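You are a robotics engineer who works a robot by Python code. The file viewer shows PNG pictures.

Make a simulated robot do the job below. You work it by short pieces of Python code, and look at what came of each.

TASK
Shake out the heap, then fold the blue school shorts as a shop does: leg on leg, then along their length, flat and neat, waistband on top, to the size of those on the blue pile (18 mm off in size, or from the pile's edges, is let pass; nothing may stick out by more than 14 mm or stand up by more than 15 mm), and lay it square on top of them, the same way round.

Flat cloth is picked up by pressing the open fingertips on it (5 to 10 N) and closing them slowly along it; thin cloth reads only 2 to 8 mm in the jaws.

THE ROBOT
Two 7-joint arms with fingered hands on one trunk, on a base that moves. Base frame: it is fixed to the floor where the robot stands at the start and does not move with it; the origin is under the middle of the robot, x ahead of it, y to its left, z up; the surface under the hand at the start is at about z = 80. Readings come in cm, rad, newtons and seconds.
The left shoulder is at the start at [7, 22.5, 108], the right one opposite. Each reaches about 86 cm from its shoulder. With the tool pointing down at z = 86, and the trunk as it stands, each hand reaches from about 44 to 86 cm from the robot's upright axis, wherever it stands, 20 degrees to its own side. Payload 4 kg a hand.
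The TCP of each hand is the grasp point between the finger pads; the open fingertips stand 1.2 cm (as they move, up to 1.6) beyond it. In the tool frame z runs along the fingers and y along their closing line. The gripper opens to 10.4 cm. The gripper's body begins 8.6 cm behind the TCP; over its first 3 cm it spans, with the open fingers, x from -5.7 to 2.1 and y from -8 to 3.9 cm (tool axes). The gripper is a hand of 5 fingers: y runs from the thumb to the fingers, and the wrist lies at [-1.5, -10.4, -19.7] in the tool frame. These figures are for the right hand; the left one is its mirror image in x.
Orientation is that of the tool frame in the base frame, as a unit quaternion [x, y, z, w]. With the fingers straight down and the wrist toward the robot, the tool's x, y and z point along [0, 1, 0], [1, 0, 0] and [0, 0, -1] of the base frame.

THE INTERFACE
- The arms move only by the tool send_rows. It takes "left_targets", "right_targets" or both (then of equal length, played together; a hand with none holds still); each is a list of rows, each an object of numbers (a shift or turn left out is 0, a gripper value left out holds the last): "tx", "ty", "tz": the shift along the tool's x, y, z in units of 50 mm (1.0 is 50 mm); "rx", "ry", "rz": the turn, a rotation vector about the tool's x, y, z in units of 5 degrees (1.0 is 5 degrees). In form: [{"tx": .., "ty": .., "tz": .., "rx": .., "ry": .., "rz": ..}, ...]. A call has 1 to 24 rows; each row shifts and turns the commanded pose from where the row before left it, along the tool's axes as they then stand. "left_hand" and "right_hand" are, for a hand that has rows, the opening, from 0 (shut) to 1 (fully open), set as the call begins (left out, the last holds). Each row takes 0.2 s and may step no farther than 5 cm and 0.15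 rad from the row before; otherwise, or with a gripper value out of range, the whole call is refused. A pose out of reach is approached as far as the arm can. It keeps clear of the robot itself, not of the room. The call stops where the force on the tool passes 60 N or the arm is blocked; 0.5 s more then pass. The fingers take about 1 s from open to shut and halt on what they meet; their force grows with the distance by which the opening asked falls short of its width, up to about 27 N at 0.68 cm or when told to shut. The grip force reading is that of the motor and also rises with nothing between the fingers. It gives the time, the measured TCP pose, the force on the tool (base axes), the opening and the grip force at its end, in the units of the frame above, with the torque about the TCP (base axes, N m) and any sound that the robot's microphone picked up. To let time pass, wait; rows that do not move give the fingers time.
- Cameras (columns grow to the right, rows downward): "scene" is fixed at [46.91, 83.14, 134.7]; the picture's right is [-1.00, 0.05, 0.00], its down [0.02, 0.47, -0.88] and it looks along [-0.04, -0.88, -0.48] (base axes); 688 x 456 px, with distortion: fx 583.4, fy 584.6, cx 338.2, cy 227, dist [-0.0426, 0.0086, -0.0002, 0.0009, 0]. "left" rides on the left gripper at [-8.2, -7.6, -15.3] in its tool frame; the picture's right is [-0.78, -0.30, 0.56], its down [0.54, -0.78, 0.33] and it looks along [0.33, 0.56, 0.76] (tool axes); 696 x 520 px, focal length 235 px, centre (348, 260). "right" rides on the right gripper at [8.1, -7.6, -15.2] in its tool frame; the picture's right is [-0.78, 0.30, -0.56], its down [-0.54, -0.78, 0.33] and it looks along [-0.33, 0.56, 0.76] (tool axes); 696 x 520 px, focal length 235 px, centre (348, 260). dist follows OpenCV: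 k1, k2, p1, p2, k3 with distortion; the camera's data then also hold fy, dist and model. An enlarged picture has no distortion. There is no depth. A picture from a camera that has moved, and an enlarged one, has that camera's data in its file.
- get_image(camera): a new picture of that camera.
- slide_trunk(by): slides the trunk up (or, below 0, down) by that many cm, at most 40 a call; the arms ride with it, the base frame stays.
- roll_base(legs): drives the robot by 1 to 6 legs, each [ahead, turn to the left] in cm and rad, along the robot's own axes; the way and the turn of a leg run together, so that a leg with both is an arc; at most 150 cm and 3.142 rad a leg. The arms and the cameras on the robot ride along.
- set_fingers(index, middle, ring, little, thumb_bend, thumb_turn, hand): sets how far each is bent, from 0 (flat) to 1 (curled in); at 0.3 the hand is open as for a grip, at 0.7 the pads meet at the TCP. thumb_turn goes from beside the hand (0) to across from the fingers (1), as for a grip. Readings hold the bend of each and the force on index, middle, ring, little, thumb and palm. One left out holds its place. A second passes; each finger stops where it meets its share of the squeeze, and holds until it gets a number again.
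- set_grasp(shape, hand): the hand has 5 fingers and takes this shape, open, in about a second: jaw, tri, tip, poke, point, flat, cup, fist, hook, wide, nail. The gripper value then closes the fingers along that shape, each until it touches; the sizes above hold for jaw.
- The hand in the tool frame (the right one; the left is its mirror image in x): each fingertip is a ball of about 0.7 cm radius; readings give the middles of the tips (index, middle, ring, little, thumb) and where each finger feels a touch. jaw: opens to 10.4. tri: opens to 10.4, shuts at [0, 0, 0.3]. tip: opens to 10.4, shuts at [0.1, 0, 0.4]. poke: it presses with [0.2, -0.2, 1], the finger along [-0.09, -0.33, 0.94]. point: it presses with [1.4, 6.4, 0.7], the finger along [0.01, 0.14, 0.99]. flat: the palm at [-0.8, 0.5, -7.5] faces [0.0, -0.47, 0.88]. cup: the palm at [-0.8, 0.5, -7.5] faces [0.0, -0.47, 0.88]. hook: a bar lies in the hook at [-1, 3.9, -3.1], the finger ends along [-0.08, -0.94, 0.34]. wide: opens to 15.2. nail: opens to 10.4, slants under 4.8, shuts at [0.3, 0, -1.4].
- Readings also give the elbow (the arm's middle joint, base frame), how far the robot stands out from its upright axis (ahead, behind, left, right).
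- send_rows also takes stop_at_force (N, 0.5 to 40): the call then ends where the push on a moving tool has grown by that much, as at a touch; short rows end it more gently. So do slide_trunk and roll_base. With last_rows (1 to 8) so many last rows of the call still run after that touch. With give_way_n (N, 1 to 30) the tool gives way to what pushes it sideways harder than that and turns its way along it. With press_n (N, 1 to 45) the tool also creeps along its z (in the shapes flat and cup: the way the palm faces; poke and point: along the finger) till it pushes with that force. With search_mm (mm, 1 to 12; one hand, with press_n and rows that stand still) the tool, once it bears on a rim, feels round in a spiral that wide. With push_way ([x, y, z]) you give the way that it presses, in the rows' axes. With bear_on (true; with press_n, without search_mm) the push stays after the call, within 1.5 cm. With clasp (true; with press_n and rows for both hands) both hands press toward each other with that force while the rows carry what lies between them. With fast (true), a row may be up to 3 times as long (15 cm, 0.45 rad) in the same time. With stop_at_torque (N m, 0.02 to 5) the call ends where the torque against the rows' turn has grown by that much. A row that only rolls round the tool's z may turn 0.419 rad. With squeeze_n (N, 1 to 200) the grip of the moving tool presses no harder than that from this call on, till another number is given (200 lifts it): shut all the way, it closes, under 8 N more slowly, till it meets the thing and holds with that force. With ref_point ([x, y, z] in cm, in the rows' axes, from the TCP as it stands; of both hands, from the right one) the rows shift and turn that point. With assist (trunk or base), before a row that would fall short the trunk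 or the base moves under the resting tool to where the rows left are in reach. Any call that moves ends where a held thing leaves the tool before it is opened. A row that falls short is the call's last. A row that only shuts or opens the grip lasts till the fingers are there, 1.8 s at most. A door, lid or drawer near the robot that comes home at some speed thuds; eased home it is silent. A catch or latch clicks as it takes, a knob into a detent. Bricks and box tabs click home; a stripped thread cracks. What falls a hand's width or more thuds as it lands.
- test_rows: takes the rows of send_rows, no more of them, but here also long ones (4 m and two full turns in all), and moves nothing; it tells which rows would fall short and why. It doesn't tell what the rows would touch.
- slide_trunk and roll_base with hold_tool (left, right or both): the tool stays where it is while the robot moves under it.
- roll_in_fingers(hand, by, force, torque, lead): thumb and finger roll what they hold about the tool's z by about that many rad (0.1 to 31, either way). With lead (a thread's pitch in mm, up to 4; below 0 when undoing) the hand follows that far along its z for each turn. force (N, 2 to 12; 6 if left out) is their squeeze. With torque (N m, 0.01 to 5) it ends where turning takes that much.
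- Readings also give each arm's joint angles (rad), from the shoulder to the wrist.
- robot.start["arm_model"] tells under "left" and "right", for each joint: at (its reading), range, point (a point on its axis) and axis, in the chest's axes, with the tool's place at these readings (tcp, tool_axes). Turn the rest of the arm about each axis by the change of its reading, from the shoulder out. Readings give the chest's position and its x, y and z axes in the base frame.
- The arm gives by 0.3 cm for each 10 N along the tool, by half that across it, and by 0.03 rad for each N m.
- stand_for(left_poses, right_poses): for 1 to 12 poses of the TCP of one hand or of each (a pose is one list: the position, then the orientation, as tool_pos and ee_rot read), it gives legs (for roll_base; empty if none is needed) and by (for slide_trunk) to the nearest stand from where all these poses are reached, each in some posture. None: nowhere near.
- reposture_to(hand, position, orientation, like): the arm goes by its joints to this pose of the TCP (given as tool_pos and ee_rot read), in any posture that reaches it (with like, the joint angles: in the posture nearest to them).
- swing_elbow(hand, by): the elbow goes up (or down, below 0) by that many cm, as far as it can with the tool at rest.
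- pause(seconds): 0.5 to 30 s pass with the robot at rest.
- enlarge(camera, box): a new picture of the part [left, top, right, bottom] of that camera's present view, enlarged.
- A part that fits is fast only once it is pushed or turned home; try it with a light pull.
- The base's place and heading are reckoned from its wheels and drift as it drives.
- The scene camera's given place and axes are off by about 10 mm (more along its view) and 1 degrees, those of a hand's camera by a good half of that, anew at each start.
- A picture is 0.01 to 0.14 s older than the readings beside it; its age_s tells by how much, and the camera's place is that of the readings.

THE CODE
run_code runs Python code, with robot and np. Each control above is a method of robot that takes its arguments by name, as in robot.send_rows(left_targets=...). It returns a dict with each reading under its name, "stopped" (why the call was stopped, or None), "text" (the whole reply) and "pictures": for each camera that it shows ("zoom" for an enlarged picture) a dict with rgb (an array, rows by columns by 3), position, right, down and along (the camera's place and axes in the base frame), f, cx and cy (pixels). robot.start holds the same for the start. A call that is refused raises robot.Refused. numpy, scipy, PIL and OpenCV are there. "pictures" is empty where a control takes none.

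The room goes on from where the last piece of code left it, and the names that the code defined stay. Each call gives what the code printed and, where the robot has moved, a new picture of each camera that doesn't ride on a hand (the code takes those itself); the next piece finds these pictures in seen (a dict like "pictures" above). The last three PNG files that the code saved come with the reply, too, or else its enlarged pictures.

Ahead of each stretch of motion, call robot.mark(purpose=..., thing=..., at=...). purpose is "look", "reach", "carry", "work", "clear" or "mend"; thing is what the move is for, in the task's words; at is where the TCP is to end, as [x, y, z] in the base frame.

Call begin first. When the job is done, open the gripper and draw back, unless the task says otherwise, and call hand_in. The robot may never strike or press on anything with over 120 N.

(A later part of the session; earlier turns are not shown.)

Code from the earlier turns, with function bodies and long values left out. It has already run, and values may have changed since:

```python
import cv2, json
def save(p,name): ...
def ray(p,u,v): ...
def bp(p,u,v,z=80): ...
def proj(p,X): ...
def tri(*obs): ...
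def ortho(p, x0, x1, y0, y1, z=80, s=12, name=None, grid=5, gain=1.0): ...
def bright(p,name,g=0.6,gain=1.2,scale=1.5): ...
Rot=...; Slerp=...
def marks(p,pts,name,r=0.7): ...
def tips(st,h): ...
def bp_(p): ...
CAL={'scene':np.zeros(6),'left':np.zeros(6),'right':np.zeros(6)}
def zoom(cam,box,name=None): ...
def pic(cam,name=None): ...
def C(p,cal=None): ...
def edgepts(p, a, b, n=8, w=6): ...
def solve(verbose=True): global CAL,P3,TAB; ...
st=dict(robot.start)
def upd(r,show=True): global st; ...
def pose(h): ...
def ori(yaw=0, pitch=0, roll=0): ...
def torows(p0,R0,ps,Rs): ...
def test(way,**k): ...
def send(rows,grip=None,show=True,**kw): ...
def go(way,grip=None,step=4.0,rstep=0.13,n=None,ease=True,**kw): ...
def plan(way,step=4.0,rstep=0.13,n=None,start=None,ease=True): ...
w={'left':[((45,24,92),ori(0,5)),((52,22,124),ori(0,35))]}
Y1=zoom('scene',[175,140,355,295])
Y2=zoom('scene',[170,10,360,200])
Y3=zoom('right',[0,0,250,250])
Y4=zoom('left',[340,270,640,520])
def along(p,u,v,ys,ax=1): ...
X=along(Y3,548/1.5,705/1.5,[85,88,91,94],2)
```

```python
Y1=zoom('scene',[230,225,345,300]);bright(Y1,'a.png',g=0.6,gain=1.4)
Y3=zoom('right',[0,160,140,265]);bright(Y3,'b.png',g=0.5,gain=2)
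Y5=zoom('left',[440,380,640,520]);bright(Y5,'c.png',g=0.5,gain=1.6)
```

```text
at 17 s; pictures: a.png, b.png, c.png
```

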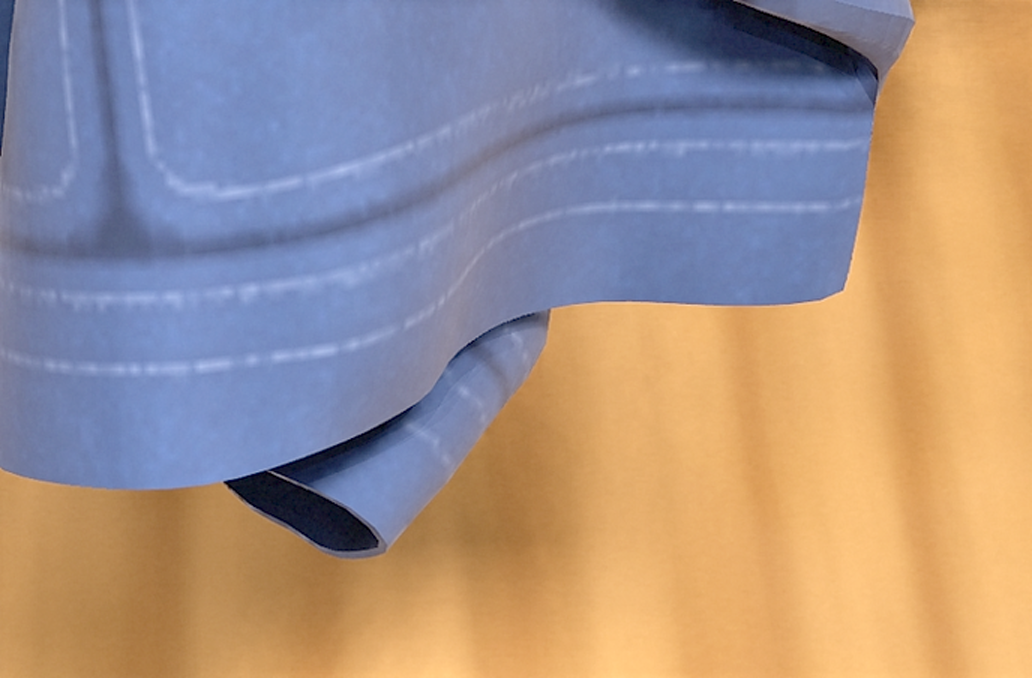

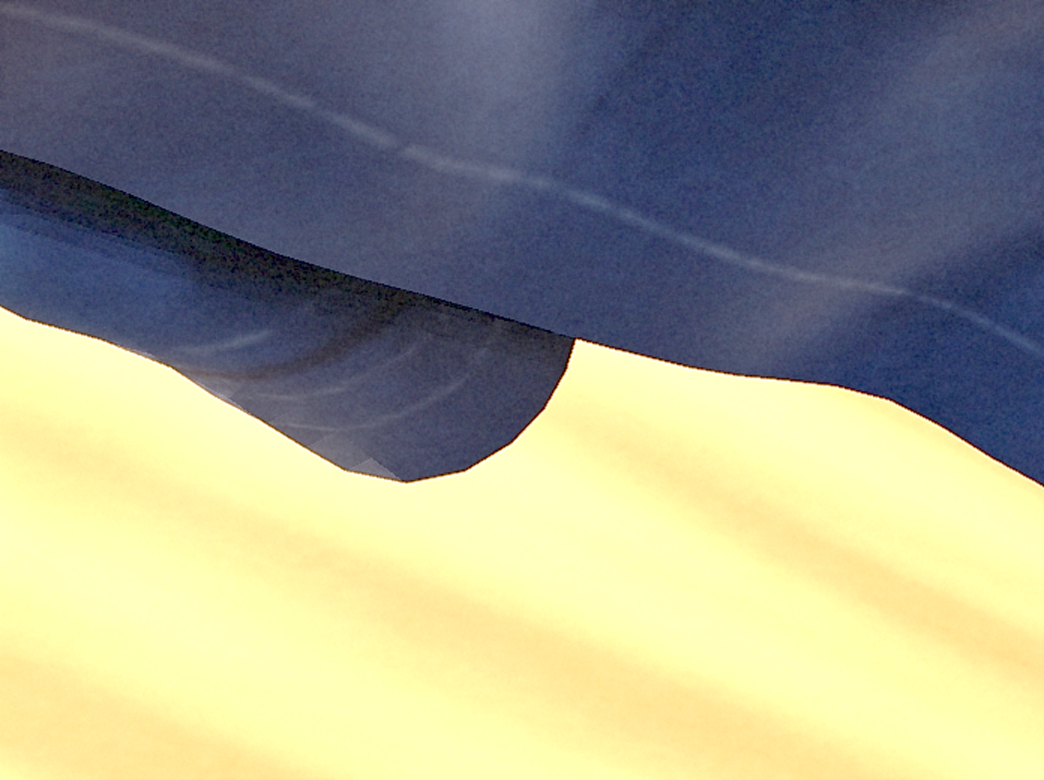

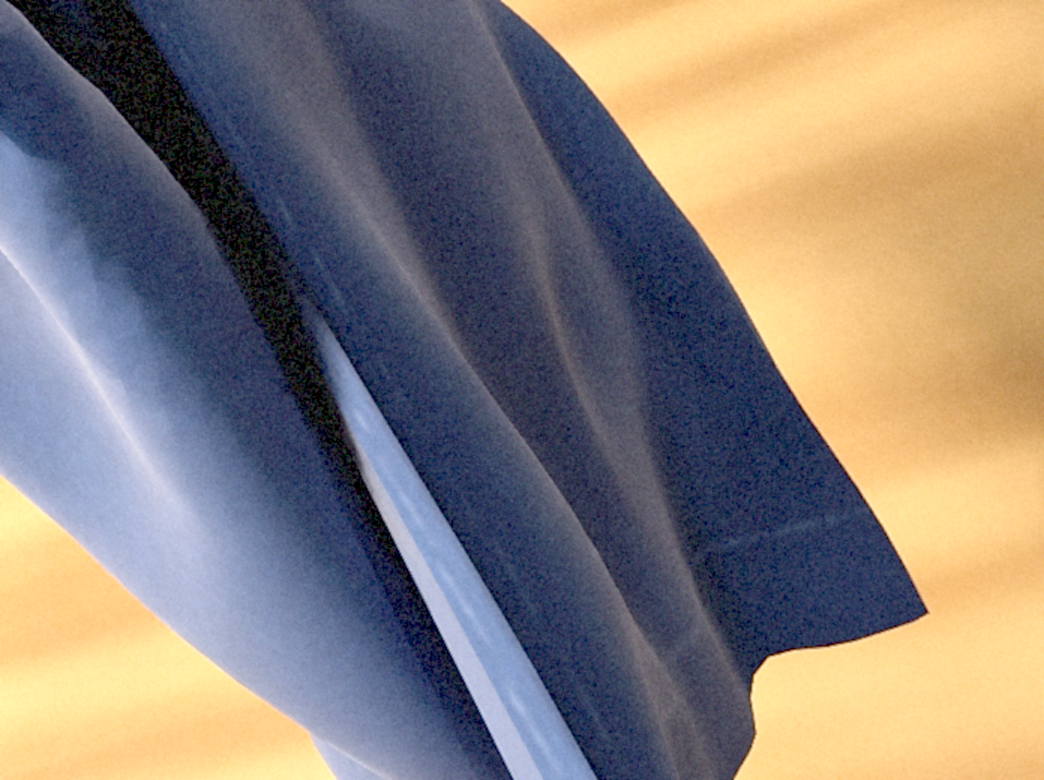

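```python
for nm,(u,v) in dict(B=(385,552),B2=(228,482),Bup=(548,340),A=(845,292),mid=(130,488)).items():
    X=along(Y1,u/1.5,v/1.5,[14,17,20,23,26,29]); print(nm); print(np.c_[X,np.linalg.norm(X-pose('left')[0],axis=1),proj(C(Y5),X)*1.5,proj(C(Y3),X)*1.5])
Y3b=zoom('right',[0,0,250,250])
print('outer2',tri((C(Y5),928/1.5,612/1.5),(C(Y3b),548/1.5,705/1.5)))
X=along(Y3,410/1.5,482/1.5,[88,90,92,94,96],2); print(np.c_[X,np.linalg.norm(X-pose('left')[0],axis=1),proj(C(Y1),X)*1.5])
```

```text
B
[[  52.09   14.     87.44   37.24  857.24  549.08 1292.69  550.66]
 [  51.85   17.     89.48   34.69  681.54  553.04 1086.82  399.26]
 [  51.61   20.     91.52   32.34  508.24  556.95  836.34  215.04]
 [  51.37   23.     93.56   30.25  337.28  560.8   524.96  -13.96]
 [  51.13   26.     95.6    28.48  168.63  564.61  127.41 -306.34]
 [  50.9    29.     97.64   27.07    2.24  568.36 -397.84 -692.62]]
B2
[[  54.42   14.     88.85   35.95  748.34  393.38 1387.    421.43]
 [  54.08   17.     90.82   33.42  587.64  404.56 1187.3   264.83]
 [  53.74   20.     92.8    31.11  428.19  415.67  944.51   74.44]
 [  53.4    23.     94.78   29.06  269.98  426.68  642.99 -162.01]
 [  53.06   26.     96.76   27.34  113.    437.61  258.49 -463.54]
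 [  52.72   29.     98.74   26.    -42.76  448.45 -248.7  -861.28]]
Bup
[[   49.38    14.      91.23    33.65   926.3    644.48  1161.78   576.09]
 [   49.26    17.      93.1     31.23   720.85   643.49   911.36   399.01]
 [   49.14    20.      94.97    29.03   521.34   642.52   600.89   179.47]
 [   49.02    23.      96.85    27.12   327.49   641.58   205.84   -99.88]
 [   48.91    26.      98.72    25.56   139.08   640.67  -313.81  -467.34]
 [   48.79    29.     100.59    24.42   -44.12   639.78 -1028.04  -972.39]]
A
[[   44.82    14.      91.9     33.66  1195.66  1026.25   897.3    807.84]
 [   44.91    17.      93.74    31.28   927.69   998.18   593.76   621.06]
 [   44.99    20.      95.59    29.13   674.07   971.61   210.8    385.41]
 [   45.07    23.      97.43    27.26   433.68   946.43  -287.46    78.82]
 [   45.15    26.      99.27    25.75   205.51   922.53  -962.29  -336.44]
 [   45.24    29.     101.12    24.64   -11.35   899.81 -1927.8   -930.56]]
mid
[[  55.93   14.     88.8    36.13  697.96  321.8  1443.97  365.78]
 [  55.52   17.     90.78   33.59  546.61  335.77 1252.79  211.09]
 [  55.12   20.     92.76   31.26  395.79  349.69 1021.06   23.57]
 [  54.71   23.     94.74   29.19  245.48  363.56  734.33 -208.44]
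 [  54.3    26.     96.72   27.45   95.69  377.39  370.39 -502.94]
 [  53.9    29.     98.7    26.1   -53.58  391.17 -106.79 -889.06]]
outer2 (array([50.43, 13.43, 92.  ]), [0.87, 0.87])
[[ 46.6   22.1   88.    36.19 746.05 826.84]
 [ 46.18  21.09  90.    34.3  770.67 669.49]
 [ 45.76  20.08  92.    32.45 795.32 511.91]
 [ 45.34  19.08  94.    30.67 820.01 354.09]
 [ 44.91  18.07  96.    28.95 844.73 196.05]]
at 17 s; pictures: 055_zoom.png
```

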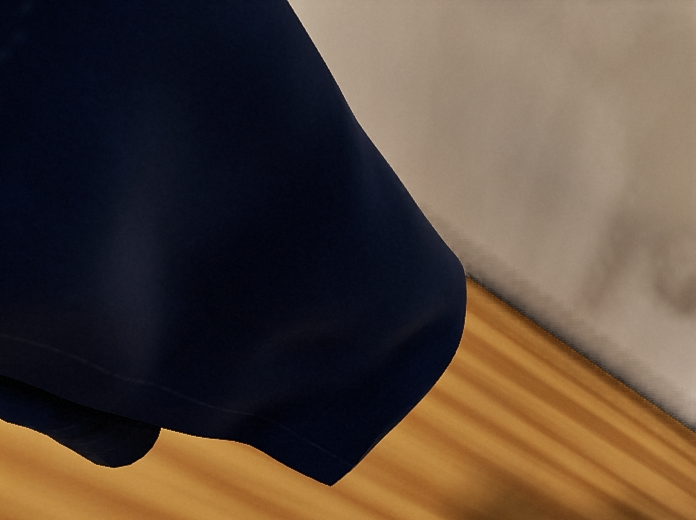

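```python
def axes(z,x):
    z=np.array(z,float);z/=np.linalg.norm(z);x=np.array(x,float);x-=z*(x@z);x/=np.linalg.norm(x)
    return Rot.from_matrix(np.stack([x,np.cross(z,x),z],1))
def testall(way,**k):
    # long rows straight through the waypoints
    a={}
    for h,l in way.items():
        p,R=pose(h); a[h+'_targets']=torows(p,R,[np.array(q,float) for q,_ in l],[r for _,r in l])
    r=robot.test_rows(**a); print(r['text'][:900]); return r
for up in (20,35):
  for yaw in (8,):
    a=np.radians(up); Rg=Rot.from_euler('z',yaw,degrees=True)*axes((np.cos(a),0,np.sin(a)),(0,0,-1))
    A=np.array([51,16,105.5]); pre=A-7*Rg.apply([0,0,1])
    print(up,yaw,pre)
    testall({'right':[(pre,Rg),(A,Rg)],'left':[((57,19,133),ori(0,35))]*2})
```

```text
20 8 [ 44.49  15.08 103.11]
right hand would fall short: row 1, 2 (row 1: the arm would meet the robot's body; short by 4.2 cm and 0.541 rad; another posture of the arm reaches the last pose; with assist the robot looks for a place from which the rows are in reach)
left fingertips at the last pose, as now bent (base frame): [[57.4, 18.4, 132.9], [57.4, 20.0, 132.7], [57.0, 21.7, 133.0], [59.4, 23.2, 136.2], [56.4, 19.0, 132.1]]
right fingertips at the last pose, as now bent (base frame): [[50.6, 21.8, 105.1], [50.1, 21.8, 106.7], [49.2, 21.7, 108.2], [46.9, 21.1, 108.9], [52.0, 10.1, 105.6]]
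35 8 [ 45.32  15.2  101.48]
right hand would fall short: row 1, 2 (row 1: the arm would meet the robot's body; short by 6.0 cm and 0.82 rad; another posture of the arm reaches the last pose; with assist the robot looks for a place from which the rows are in reach)
left fingertips at the last pose, as now bent (base frame): [[57.4, 18.4, 132.9], [57.4, 20.0, 132.7], [57.0, 21.7, 133.0], [59.4, 23.2, 136.2], [56.4, 19.0, 132.1]]
right fingertips at the last pose, as now bent (base frame): [[50.7, 21.8, 105.2], [49.8, 21.8, 106.7], [48.5, 21.6, 107.8], [46.2, 21.0, 108.0], [51.9, 10.1, 105.6]]
at 17 s; pictures: scene
```

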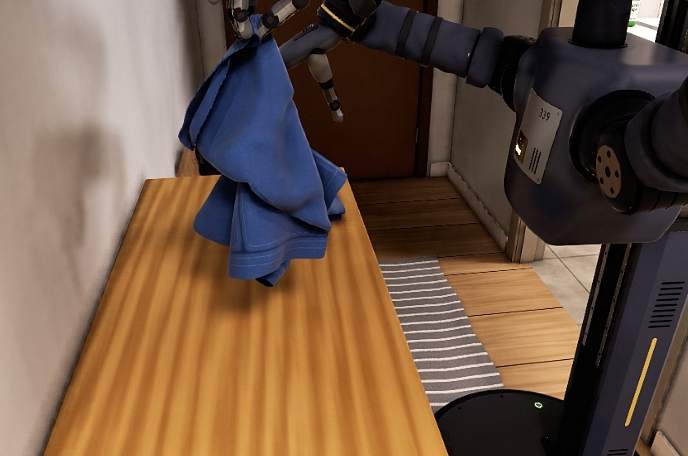

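```python
def tq(way):
    a={}
    for h,l in way.items():
        p,R=pose(h); a[h+'_targets']=torows(p,R,[np.array(q,float) for q,_ in l],[r for _,r in l])
    try: return robot.test_rows(**a)['text'].split('\n')[0][:260]
    except robot.Refused as e: return 'REF '+str(e)[:200]
for up in (15,30):
  for yaw in (8,30,50):
   for A in ([55,14,105.5],[58,5,108]):
    a=np.radians(up); Rg=Rot.from_euler('z',yaw,degrees=True)*axes((np.cos(a),0,np.sin(a)),(0,0,-1))
    A=np.array(A); pre=A-7*Rg.apply([0,0,1])
    print(up,yaw,A,tq({'right':[(pre,Rg),(A,Rg)]}))
```

```text
15 8 [ 55.   14.  105.5] right hand would fall short: row 1, 2 (row 1: the arm would meet the robot's body; short by 3.6 cm and 0.506 rad; another posture of the arm reaches the last pose; with assist the robot looks for a place from which the rows are in reach)
15 8 [ 58   5 108] right hand would fall short: row 1, 2 (row 1: joint 5 at its end (1 is at the shoulder); short by 2.1 cm and 0.611 rad; another posture of the arm reaches the last pose; with assist the robot looks for a place from which the rows are in reach)
15 30 [ 55.   14.  105.5] right hand would fall short: row 1, 2 (row 1: joint 5 at its end (1 is at the shoulder); short by 5.8 cm and 1.047 rad; another posture of the arm reaches the last pose; with assist the robot looks for a place from which the rows are in reach)
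15 30 [ 58   5 108] right hand would fall short: row 1, 2 (row 1: joint 5 at its end (1 is at the shoulder); short by 3.0 cm and 1.204 rad; another posture of the arm reaches the last pose; with assist the robot looks for a place from which the rows are in reach)
15 50 [ 55.   14.  105.5] right hand would fall short: row 1, 2 (row 1: joint 5 at its end (1 is at the shoulder); short by 6.9 cm and 1.518 rad; another posture of the arm reaches the last pose; with assist the robot looks for a place from which the rows are in reach)
15 50 [ 58   5 108] right hand would fall short: row 1, 2 (row 1: joint 5 at its end (1 is at the shoulder); short by 3.7 cm and 1.518 rad; another posture of the arm reaches the last pose; with assist the robot looks for a place from which the rows are in reach)
30 8 [ 55.   14.  105.5] right hand would fall short: row 1, 2 (row 1: the arm would meet the robot's body; short by 4.9 cm and 0.716 rad; another posture of the arm reaches the last pose; with assist the robot looks for a place from which the rows are in reach)
30 8 [ 58   5 108] right hand would fall short: row 1, 2 (row 1: the arm would meet the robot's body; short by 2.5 cm and 0.733 rad; another posture of the arm reaches the last pose; with assist the robot looks for a place from which the rows are in reach)
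30 30 [ 55.   14.  105.5] right hand would fall short: row 1, 2 (row 1: the arm would meet the robot's body; short by 6.2 cm and 1.117 rad; another posture of the arm reaches the last pose; with assist the robot looks for a place from which the rows are in reach)
30 30 [ 58   5 108] right hand would fall short: row 1, 2 (row 1: joint 3, 5 at its end (1 is at the shoulder); short by 3.3 cm and 1.187 rad; another posture of the arm reaches the last pose; with assist the robot looks for a place from which the rows are in reach)
30 50 [ 55.   14.  105.5] right hand would fall short: row 1, 2 (row 1: the arm would meet the robot's body; short by 7.2 cm and 1.501 rad; another posture of the arm reaches the last pose; with assist the robot looks for a place from which the rows are in reach)
30 50 [ 58   5 108] right hand would fall short: row 1, 2 (row 1: joint 5 at its end (1 is at the shoulder); short by 4.4 cm and 1.641 rad; another posture of the arm reaches the last pose; with assist the robot looks for a place from which the rows are in reach)
at 17 s; pictures: scene
```

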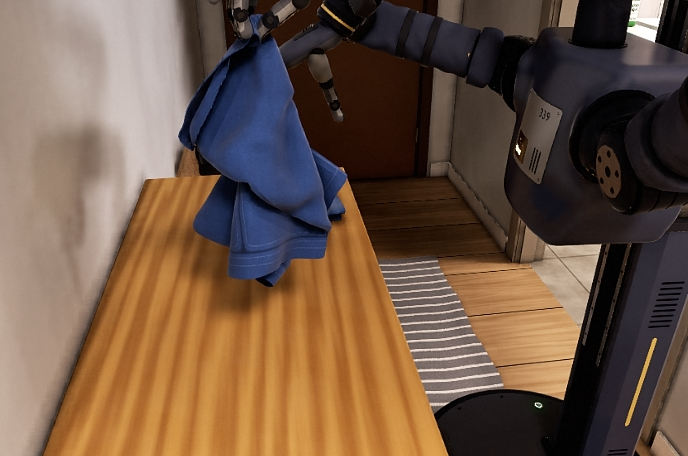

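```python
AM=robot.start['arm_model']
def fk(h,q,chest=None):
    m=AM[h]; R=np.eye(3); t=np.zeros(3); pts=[];axs=[]
    for i in range(7):
        a=np.array(m['axis'][i]);a=a/np.linalg.norm(a); p=np.array(m['point'][i])
        pts.append(R@p+t); axs.append(R@a)
        Ri=Rot.from_rotvec(a*(q[i]-m['at'][i])).as_matrix()
        t=t+R@(p-Ri@p); R=R@Ri
    c=np.array(st['chest position']) if chest is None else np.array(chest)
    return R@np.array(m['tcp'])+t+c, R@np.array(m['tool_axes']).T, np.array(pts)+c, np.array(axs)
def ik(h,p,R,q0,chest=None,iters=60,lim=0.08):
    q=np.array(q0,float); rg=np.array(AM[h]['range']); Rm=R.as_matrix()
    for _ in range(iters):
        pp,RR,pts,axs=fk(h,q,chest)
        e=np.r_[(p-pp)/30,Rot.from_matrix(Rm@RR.T).as_rotvec()]
        if np.linalg.norm(e)<1e-4: break
        J=np.vstack([np.cross(axs,pp-pts).T/30,axs.T])
        free=np.ones(7)
        for _ in range(3):
            Jf=J*free; dq=Jf.T@np.linalg.solve(Jf@Jf.T+1e-3*np.eye(6),e)
            bad=((q+dq<rg[:,0]+lim)&(dq<0))|((q+dq>rg[:,1]-lim)&(dq>0))
            if not bad.any(): break
            free[bad]=0
        dq*=min(1,0.3/ max(1e-9,np.abs(dq).max())); q=np.clip(q+dq,rg[:,0]+lim*.5,rg[:,1]-lim*.5)
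    return q,np.linalg.norm(e),pts
def sols(h,p,R,chest=None,n=40):
    rg=np.array(AM[h]['range']); rs=np.random.RandomState(0); out=[]
    for _ in range(n):
        q,e,pts=ik(h,np.array(p,float),R,rg[:,0]+rs.rand(7)*(rg[:,1]-rg[:,0]),chest)
        if e<2e-3: out.append(np.r_[q,pts[3],pts[5]])
    out=np.array(out); return out[np.argsort(out[:,9])] if len(out) else out
np.set_printoptions(linewidth=170)
print(fk('left',st['left_joint angles'])[0],st['left_joint angles'],st['left_elbow'])
a=np.radians(25);Rg=Rot.from_euler('z',10,degrees=True)*axes((np.cos(a),0,np.sin(a)),(0,0,-1))
print(sols('right',(56,5,106),Rg))
print(sols('right',(58,8,115),ori(0,20)))
```

```text
[ 51.97  22.06 123.85] [-0.168, 2.269, 0.829, 2.07, 1.328, -0.981, 1.236] [12.1, 46.8, 129.8]
[[  0.3   -0.16  -0.36   2.05  -2.31   0.64   0.7   18.52 -16.41  77.6   39.59  -8.5   99.03]
 [  0.3   -0.18  -0.36   2.05   0.84  -0.65  -2.45  18.37 -16.05  77.62  39.59  -8.5   99.02]
 [  0.41   0.05  -0.52   2.05   0.67  -0.46  -2.09  21.65 -23.22  78.36  39.59  -8.5   99.02]
 [  0.41   0.05  -0.52   2.05   0.67  -0.46  -2.09  21.65 -23.23  78.36  39.59  -8.5   99.02]
 [  0.58   0.29  -0.74   2.05   0.14  -0.33  -1.34  25.79 -30.53  82.    39.59  -8.5   99.02]
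 [  0.62   0.33  -0.8    2.05  -0.01  -0.33  -1.14  26.68 -31.87  83.13  39.59  -8.5   99.03]
 [  0.74   0.42  -0.93   2.05  -0.34  -0.35  -0.71  28.61 -34.5   86.03  39.59  -8.5   99.03]
 [  1.51   0.57  -1.81   2.05   2.26   0.84  -2.75  35.83 -38.56 105.92  39.58  -8.5   99.02]]
[[  1.66  -0.06  -0.96   1.48   0.53  -1.89   1.05  39.61 -18.94 112.21  41.44   6.49 129.96]
 [  1.78   0.01  -1.11   1.48   0.71  -1.81   1.16  39.15 -20.96 115.6   41.44   6.49 129.96]
 [  1.87   0.05  -1.24   1.48  -2.3    1.73  -1.9   38.38 -22.19 118.44  41.44   6.5  129.96]
 [  2.1    0.09  -1.52   1.48  -2.03   1.53  -1.76  35.49 -23.55 124.76  41.44   6.5  129.96]]
at 17 s; pictures: none, as the robot has not moved
```

```python
for up in (10,25):
  for az in (90,75):
    a=np.radians(up); Rg=Rot.from_euler('z',az,degrees=True)*axes((np.cos(a),0,np.sin(a)),(0,0,1))
    B=np.array([52,16,101.]); pre=B-9*Rg.apply([0,0,1])
    print(up,az,tq({'right':[(pre,Rg),(B,Rg)],'left':[((58,16,134),ori(az-180,35))]*2}))
    print(ik('right',pre,Rg,st['right_joint angles'])[0], ik('right',pre,Rg,st['right_joint angles'])[2][[3,5]])
print(sols('left',(58,16,134),ori(-90,35)))
```

```text
10 90 left hand would fall short: row 1, 2 (row 1: joint 2 at its end (1 is at the shoulder); short by 1.5 cm and 0.192 rad; the last pose is in reach with the trunk moved by 15.0 cm; with assist the robot looks for a place from which the rows are in reach)
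[ 0.6   0.47 -0.84  1.98 -2.72  0.27 -1.1 ] [[ 25.11 -36.16  83.94]
 [ 41.55 -12.02  94.54]]
10 75 left hand would fall short: row 1, 2 (row 1: joint 2, 5 at its end (1 is at the shoulder); short by 2.8 cm and 0.367 rad; the last pose is in reach with the trunk moved by 15.0 cm; with assist the robot looks for a place from which the rows are in reach)
[ 0.66  0.59 -0.69  2.02 -2.09  0.48 -1.56] [[ 25.41 -39.81  86.67]
 [ 43.26 -18.09  99.89]]
25 90 left hand would fall short: row 1, 2 (row 1: joint 2, 5 at its end (1 is at the shoulder); short by 1.6 cm and 0.157 rad; the last pose is in reach with the trunk moved by 15.0 cm; with assist the robot looks for a place from which the rows are in reach)
[ 0.43  0.33 -0.79  1.83 -2.64 -0.04 -1.25] [[ 21.47 -31.81  79.76]
 [ 41.55  -9.4   87.5 ]]
25 75 left hand would fall short: row 1, 2 (row 1: joint 2, 5 at its end (1 is at the shoulder); short by 2.8 cm and 0.367 rad; the last pose is in reach with the trunk moved by 15.0 cm; with assist the robot looks for a place from which the rows are in reach)
[ 1.46  0.76 -1.34  1.94 -2.07  0.36 -0.97] [[ 32.25 -43.71 105.55]
 [ 45.92 -16.3  110.75]]
[]
at 17 s; pictures: scene
```

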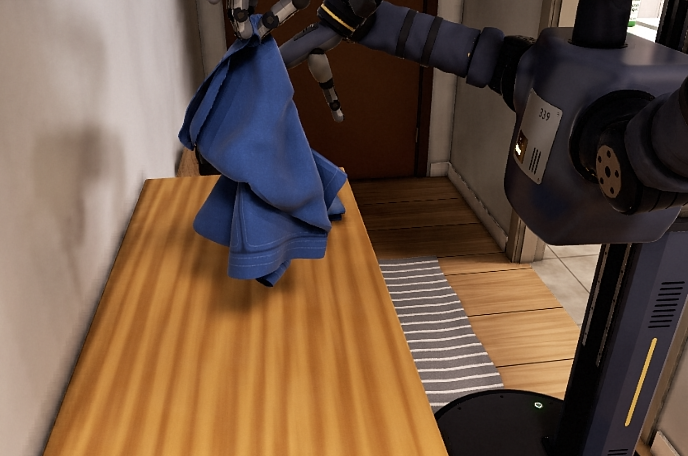

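```python
def follow(h,way,chest=None,p0=None,n=25,q0=None):
    q=np.array(q0 if q0 is not None else st[h+'_joint angles']); p,R=p0 or pose(h); worst=0
    for P,RR in way:
        P=np.array(P,float); sl=Slerp([0,1],Rot.concatenate([R,RR]))
        for t in np.linspace(0,1,n)[1:]:
            q,e,pts=ik(h,p+(P-p)*t,sl(t),q,chest,iters=20); worst=max(worst,e)
        print('  ',h,P,'q',q,'elbow',pts[3],'wrist',pts[5],'err',round(worst,3)); p,R=P,RR
    return q
ch=np.array(st['chest position'])+[0,0,10]
pl,Rl=pose('left');pr,Rr=pose('right')
for P,Rq in [((55,14,134),ori(-90,35)),((55,14,134),Rot.from_euler('y',-20,degrees=True)*ori(-90,35))]:
    follow('left',[(P,Rq)],ch,(pl+[0,0,10],Rl))
    print(tq({'left':[(np.array(P)-[0,0,10],Rq)]}))
a=np.radians(15); Rg=Rot.from_euler('z',90,degrees=True)*axes((np.cos(a),0,np.sin(a)),(0,0,1))
B=np.array([50,14,101.]); pre=B-10*Rg.apply([0,0,1])
follow('right',[(pre,Rg),(B,Rg)],ch,(pr+[0,0,10],Rr))
print(tq({'right':[(pre-[0,0,10],Rg),(B-[0,0,10],Rg)]}))
```

```text
left [ 55.  14. 134.] q [-1.06  2.42  1.6   1.09  2.78 -1.37 -0.95] elbow [ 29.81  42.74 130.82] wrist [ 55.27  33.29 145.88] err 0.068
every row is in reach
   left [ 55.  14. 134.] q [-1.06  2.32  1.61  1.27  2.76 -1.2  -1.23] elbow [ 27.87  45.32 129.74] wrist [ 52.42  33.57 144.7 ] err 0.027
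every row is in reach
   right [50.    4.34 98.41] q [ 0.37  0.52 -0.88  1.82 -2.71 -0.13 -1.22] elbow [ 18.97 -37.58  91.12] wrist [ 39.55 -14.32  91.86] err 0.0
   right [ 50.  14. 101.] q [ 0.38  0.22 -0.86  1.76 -2.78  0.05 -1.33] elbow [ 20.26 -28.22  88.25] wrist [39.55 -4.66 94.45] err 0.0
every row is in reach
at 17 s; pictures: scene
```

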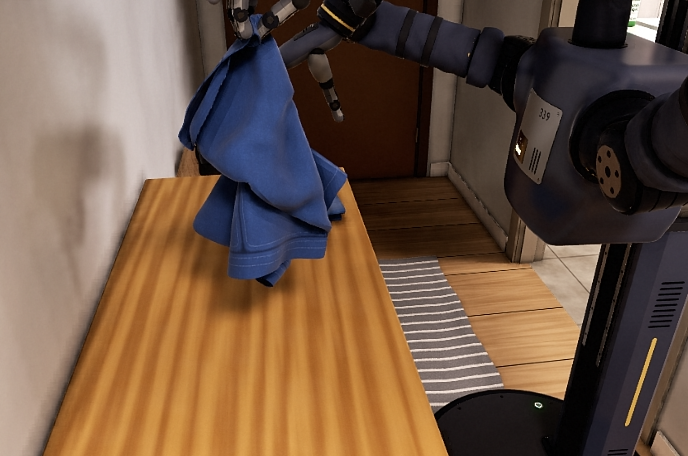

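```python
robot.mark(purpose='work',thing='raise and turn the hanging shorts to offer the waistband corner',at=[55,16,134])
upd(robot.slide_trunk(by=10))
a=np.radians(12); Rg=Rot.from_euler('z',88,degrees=True)*axes((np.cos(a),0,np.sin(a)),(0,0,1))
w={'left':[((55,16,134),Rot.from_euler('y',-10,degrees=True)*ori(-90,35))],'right':[((49,0,98.5),Rg)]}
r=test(w,rstep=0.11)
if 'every row' in r['text']:
    robot.mark(purpose='reach',thing='waistband corner of the shorts',at=[49,0,98.5])
    go(w,grip={'right':0.5},rstep=0.11)
    upd(robot.pause(seconds=1.5),False)
    print(st['right_joint angles'],st['right_elbow'])
    R2=pic('right','b.png');L2=pic('left','a.png')
```

```text
t 18.8 stopped None
  left [52.06, 22.12, 133.7] F [2.9, 0.4, 0.3] open 0.0 grip 27.6 ff [0.1, 0.0, 0.0, 0.0, 0.0, 0.0]
  right [47.64, -2.92, 116.29] F [0.6, 0.0, -1.7] open 10.36 grip 0.0 ff [0.1, 0.0, 0.0, 0.0, 0.1, 0.0]
18 every row is in reach
left fingertips at the last pose, as now bent (base frame): [[54.3, 15.4, 133.9], [55.9, 15.4, 134.0], [57.6, 15.8, 134.5], [58.5, 13.5, 138.0], [55.0, 16.5, 133.2]]
right fingertips at the last pose, as now bent (base frame): [[54.7, -0.1, 99.2], [54.8, 0.4, 97.6], [54.8, 0.3, 95.8], [54.6, -1.2, 94.0], [43.0, 0.4, 98.6]]
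t 22.9 stopped None
  left [54.92, 15.87, 134.16] F [1.8, -1.0, -1.7] open 0.0 grip 27.4 ff [0.0, 0.0, 0.0, 0.1, 0.0, 0.0]
  right [48.94, -0.05, 98.54] F [-1.5, 1.0, -0.1] open 5.18 grip 0.0 ff [0.0, 0.0, 0.1, 0.1, 0.1, 0.0]
[0.333, 0.668, -0.855, 1.927, -2.414, -0.122, -1.489] [17.0, -41.8, 93.1]
at 25 s; pictures: scene, b.png, a.png
```

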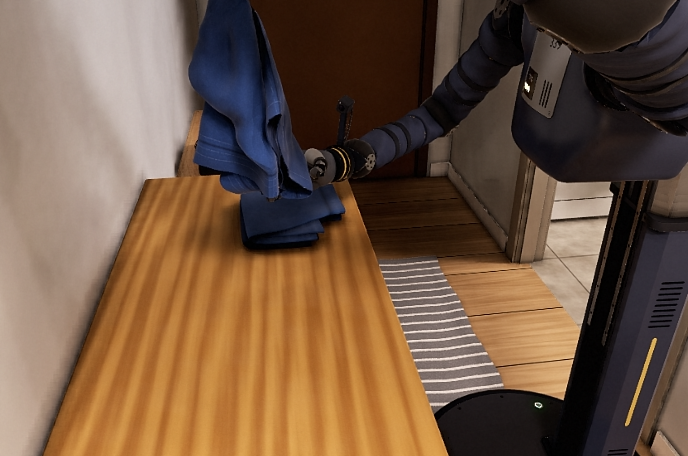

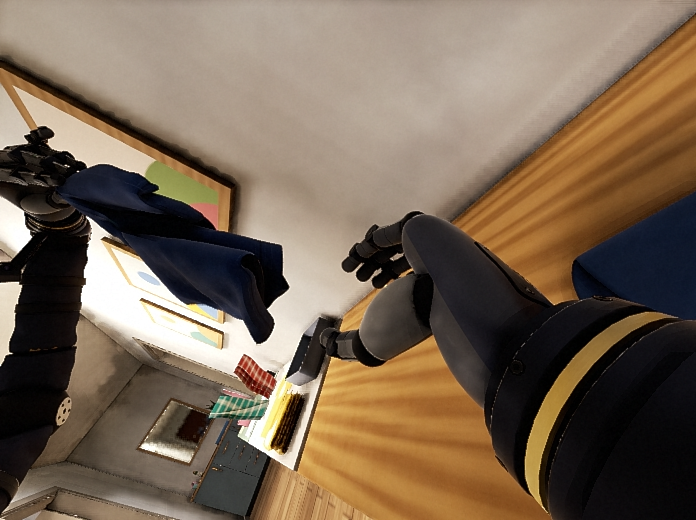

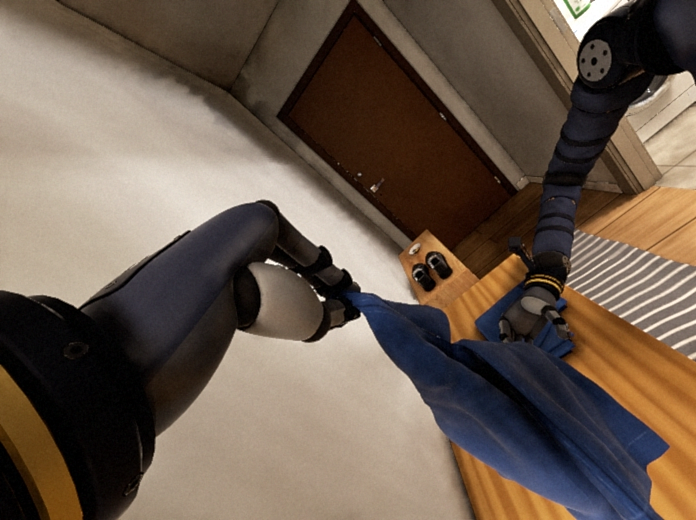

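```python
CAL['none']=np.zeros(6)
BASE={}
def look(cam,X,size,name=None,W=900,H=760,g=0.6,gain=None,up=(0,0,1)):
    # upright, calibrated close view of the point X, size cm wide
    b=pic(cam); cb=C(b); X=np.array(X,float); o=cb['position']; al=(X-o); d=np.linalg.norm(al); al/=d
    rt=np.cross(al,up); rt/=np.linalg.norm(rt); dn=np.cross(al,rt); f=W*d/size
    q=dict(position=o,right=rt,down=dn,along=al,f=f,cx=W/2,cy=H/2,cam='none')
    vv,uu=np.mgrid[0:H,0:W]; P=o+al+((uu-W/2)/f)[...,None]*rt+((vv-H/2)/f)[...,None]*dn
    uv=proj(cb,P[::20,::20]).reshape(-1,2); hh,ww=b['rgb'].shape[:2]
    box=[max(0,uv[:,0].min()-3),max(0,uv[:,1].min()-3),min(ww,uv[:,0].max()+6),min(hh,uv[:,1].max()+6)]
    z=zoom(cam,box); uv=proj(C(z),P).astype(np.float32)
    im=cv2.remap(np.asarray(z['rgb']).astype('uint8'),uv[...,0],uv[...,1],cv2.INTER_CUBIC)
    gain=gain or {'scene':1.3,'left':1.6,'right':2.0}[cam]
    q['rgb']=(255*np.clip(im/255.*gain,0,1)**g).astype('uint8'); q['src']=z
    if name: save(q,name)
    return q
Vs=look('scene',(53,16,104),24,'a.png');Vr=look('right',(53,16,104),26,'b.png',gain=3);Vl=look('left',(51,16,104),26,'c.png',up=(0,-1,0))
```

```text
at 26 s; pictures: a.png, b.png, c.png
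```

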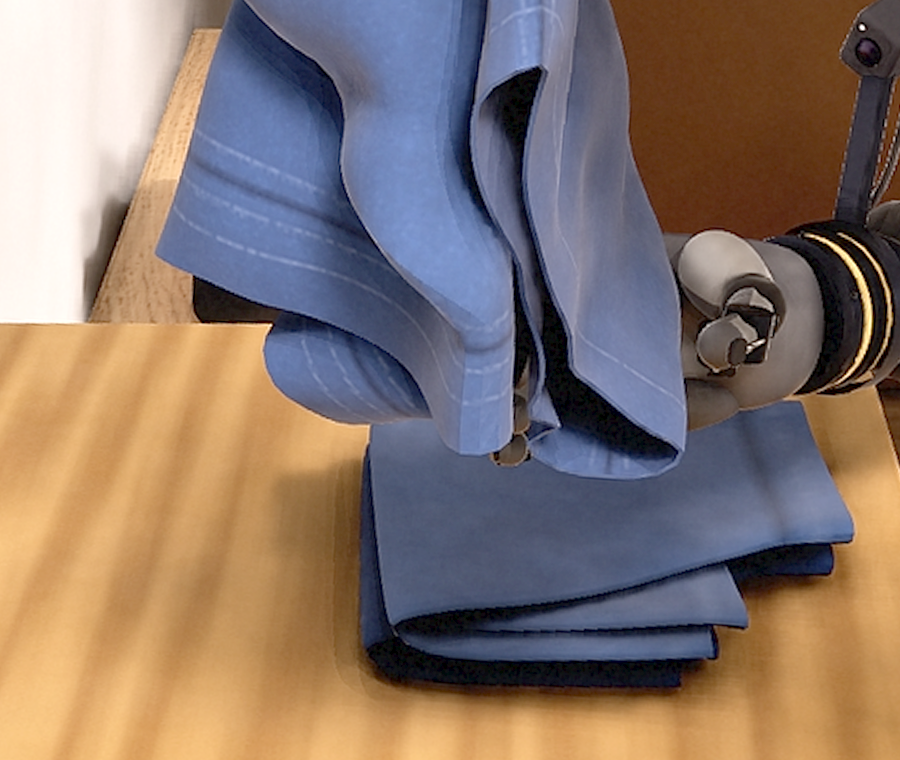

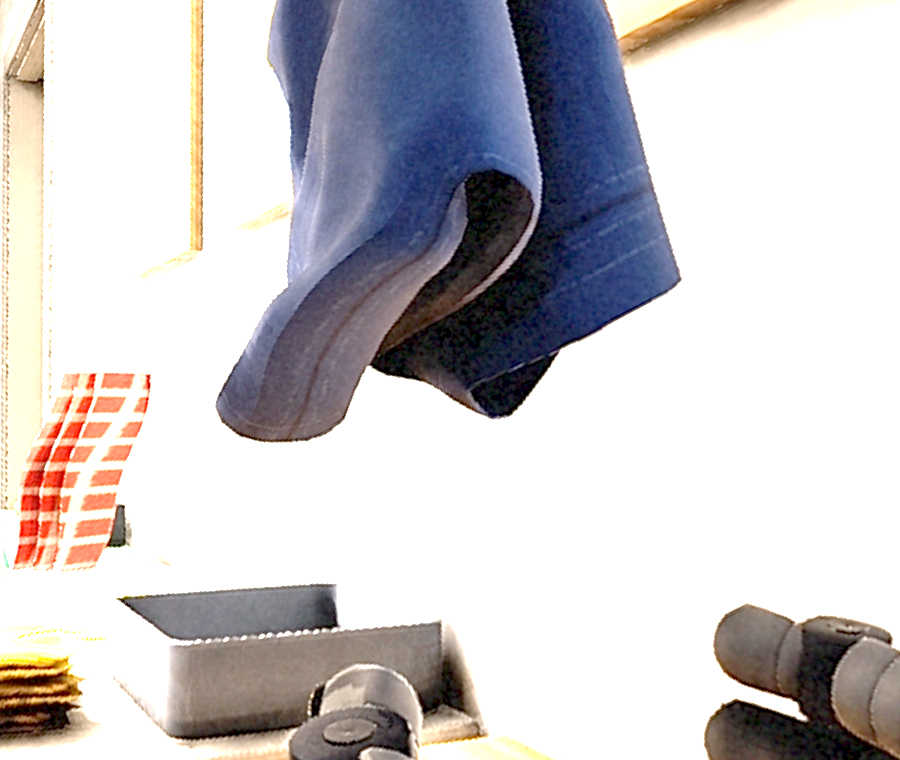

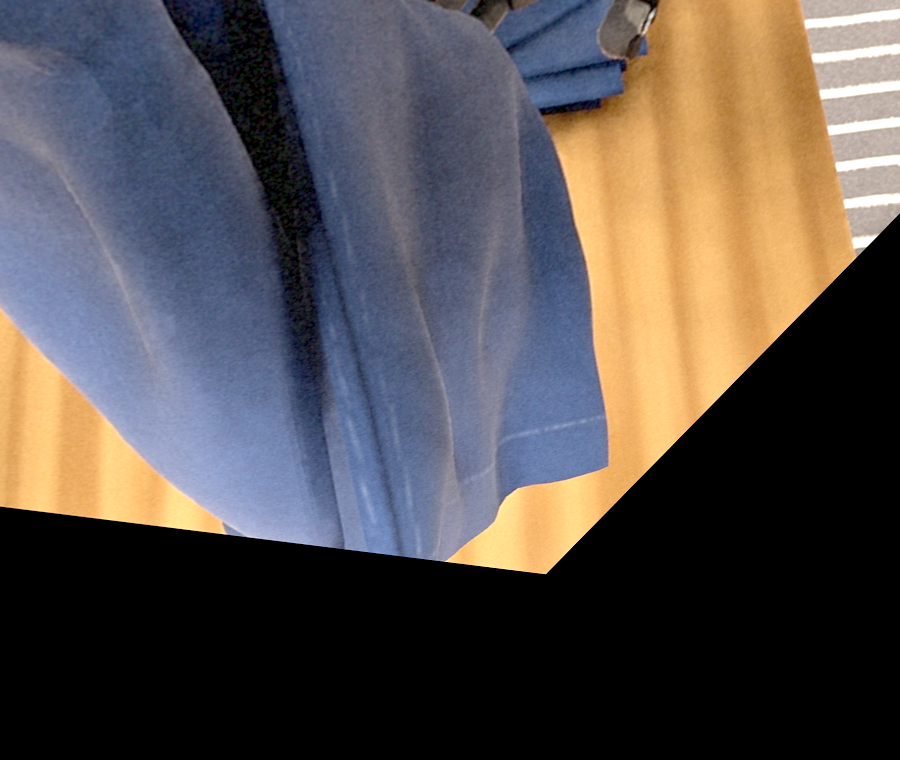

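```python
Vs=look('scene',(54,17,104),13,'a.png',W=1000,H=800);Vr=look('right',(54,16,106),15,'b.png',gain=5,W=1000,H=800,g=0.55)
```

```text
at 26 s; pictures: a.png, b.png
```

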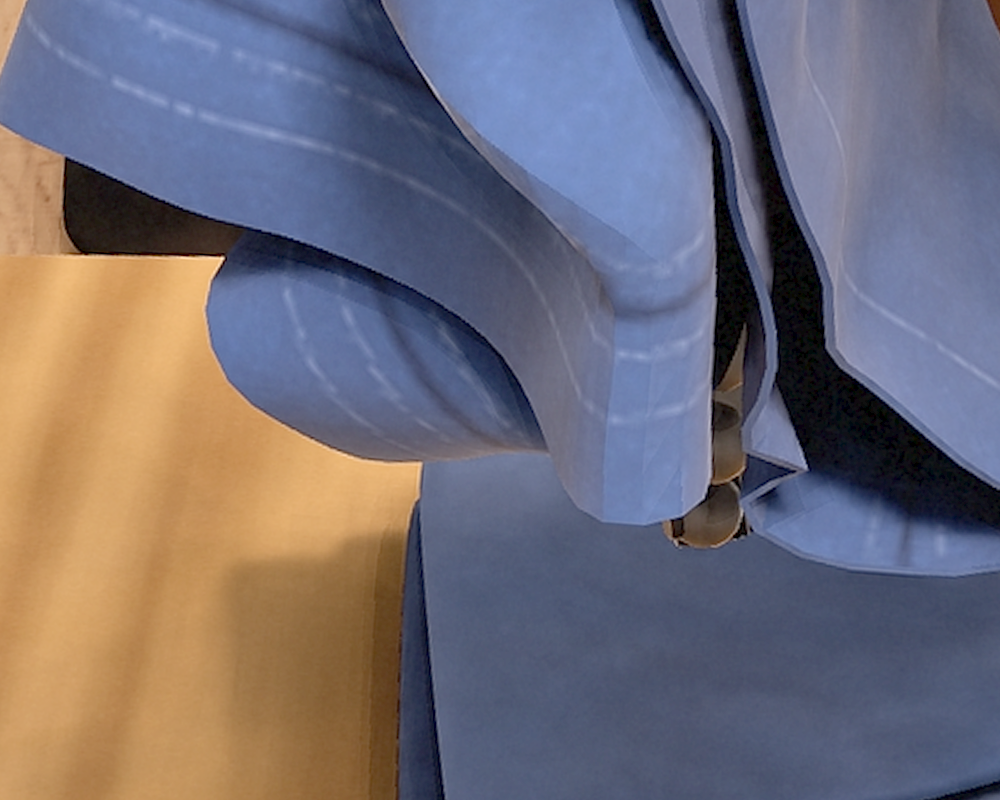

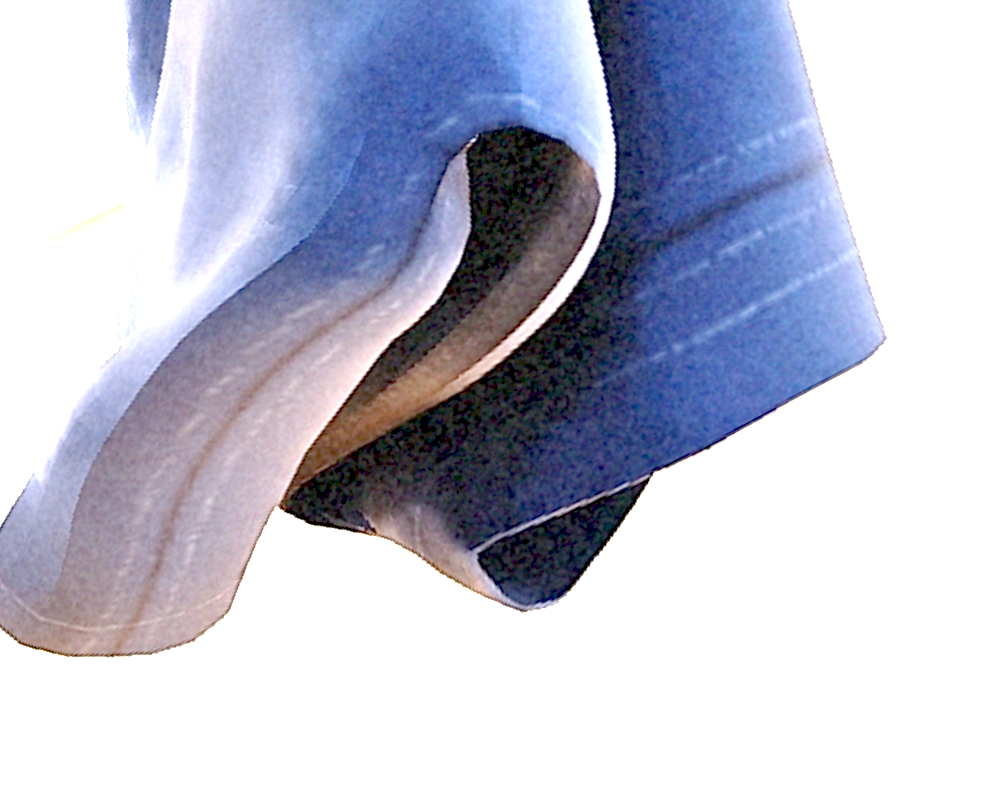

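```python
def match(p,uv,q,poly):
    poly=np.array(poly,float); t=np.linspace(0,len(poly)-1,300); pp=np.stack([np.interp(t,range(len(poly)),poly[:,i]) for i in (0,1)],1)
    res=[tri((p,*uv),(q,*x)) for x in pp]; e=np.array([r[1][0] for r in res]); k=e.argmin()
    return res[k][0],e[k],pp[k].round()
print('mid',tri((Vr,885,340),(Vs,0,125)))
rim=[(245,235),(222,262),(206,310),(212,350),(230,385),(280,425),(340,453),(400,463)]
for uv in [(650,475),(610,540),(565,598),(525,610),(490,585),(470,550)]: print(uv,match(Vr,uv,Vs,rim))
low=[(340,453),(400,463),(460,458),(545,450)]
for uv in [(470,580),(420,550),(375,530),(300,520)]: print(uv,match(Vr,uv,Vs,low))
print('outer2',match(Vr,(120,655),Vs,[(750,530),(830,565),(905,575),(1000,570)]))
```

```text
mid (array([ 60.7 ,  15.94, 107.15]), [0.02, 0.02])
(650, 475) (array([ 57.58,  18.16, 105.04]), np.float64(0.0), array([212., 350.]))
(610, 540) (array([ 56.77,  17.98, 103.97]), np.float64(0.0), array([278., 424.]))
(565, 598) (array([ 55.51,  16.97, 103.04]), np.float64(0.0), array([386., 461.]))
(525, 610) (array([ 55.15,  17.34, 103.01]), np.float64(0.21), array([400., 463.]))
(490, 585) (array([ 55.  ,  18.33, 103.43]), np.float64(0.26), array([399., 463.]))
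(470, 550) (array([ 54.95,  19.22, 103.93]), np.float64(0.16), array([399., 463.]))
(470, 580) (array([ 54.02,  17.23, 103.32]), np.float64(0.0), array([496., 455.]))
(420, 550) (array([ 53.53,  18.09, 103.79]), np.float64(0.0), array([527., 452.]))
(375, 530) (array([ 53.16,  18.99, 104.17]), np.float64(0.08), array([544., 450.]))
(300, 520) (array([ 52.73,  20.61, 104.63]), np.float64(0.46), array([545., 450.]))
outer2 (array([ 48.72,  17.9 , 102.21]), np.float64(0.0), array([899., 574.]))
at 26 s; pictures: none, as the robot has not moved
```

```python
def azel(az,el): az,el=np.radians([az,el]); return np.array([np.cos(az)*np.cos(el),np.sin(az)*np.cos(el),np.sin(el)])
Rg=axes(azel(115,20),(0,0,1))*Rot.from_euler('z',-20,degrees=True)
print(Rg.as_matrix().T)
G=np.array([55.2,18.0,104.7]); pre=G-4*Rg.apply([0,0,1])
w={'right':[(G-9*Rg.apply([0,0,1])-[0,0,1],Rg),(pre,Rg)]}
print(tq({'right':w['right']+[(G,Rg)]})); follow('right',w['right']+[(G,Rg)])
```

```text
[[-0.17 -0.44  0.88]
 [ 0.9   0.29  0.32]
 [-0.4   0.85  0.34]]
every row is in reach
   right [ 58.77  10.34 100.62] q [ 0.98  0.19 -1.41  0.87 -2.68 -1.   -0.95] elbow [ 34.52 -26.69 100.2 ] wrist [57.45 -8.85 89.19] err 0.0
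   right [ 56.79  14.59 103.33] q [ 0.98  0.17 -1.39  1.01 -2.65 -0.85 -1.02] elbow [ 34.6  -26.06 100.18] wrist [55.47 -4.59 91.9 ] err 0.0
   right [ 55.2  18.  104.7] q [ 0.98  0.12 -1.36  1.07 -2.64 -0.76 -1.07] elbow [ 34.56 -24.6   99.89] wrist [53.88 -1.18 93.27] err 0.0
at 26 s; pictures: scene
```

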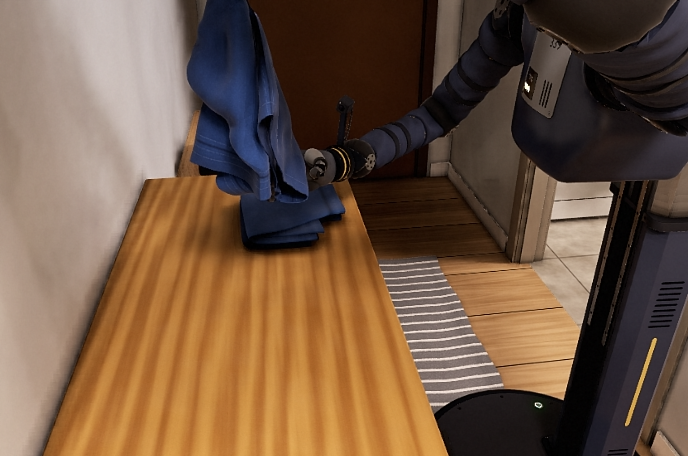

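```python
Rg=axes(azel(115,20),(0,0,1))*Rot.from_euler('z',20,degrees=True)
print(Rg.as_matrix().T)
pre=G-4*Rg.apply([0,0,1])
w={'right':[(G-9*Rg.apply([0,0,1])-[0,0,1],Rg),(pre,Rg)]}
t=tq({'right':w['right']+[(G,Rg)]}); print(t)
if 'every row' in t:
    robot.mark(purpose='reach',thing='waistband corner of the shorts',at=G.tolist())
    go(w,step=3)
    print(st['right_joint angles'],st['right_elbow'])
    Vs=look('scene',G,15,'a.png',W=1000,H=800);Vr=look('right',G,15,'b.png',gain=4,W=1000,H=800,g=0.55)
```

```text
[[ 0.45 -0.15  0.88]
 [ 0.8   0.5  -0.32]
 [-0.4   0.85  0.34]]
every row is in reach
t 27.8 stopped None
  left [54.91, 15.93, 134.09] F [2.6, -0.2, -2.5] open 0.0 grip 26.1 ff [0.0, 0.0, 0.1, 0.0, 0.0, 0.0]
  right [56.8, 14.63, 103.39] F [0.6, -0.5, -2.2] open 5.18 grip 0.0 ff [0.1, 0.1, 0.0, 0.1, 0.0, 0.0]
[1.351, 0.291, -1.845, 1.236, -2.435, -0.618, -0.386] [38.3, -30.1, 110.5]
at 28 s; pictures: scene, a.png, b.png
```

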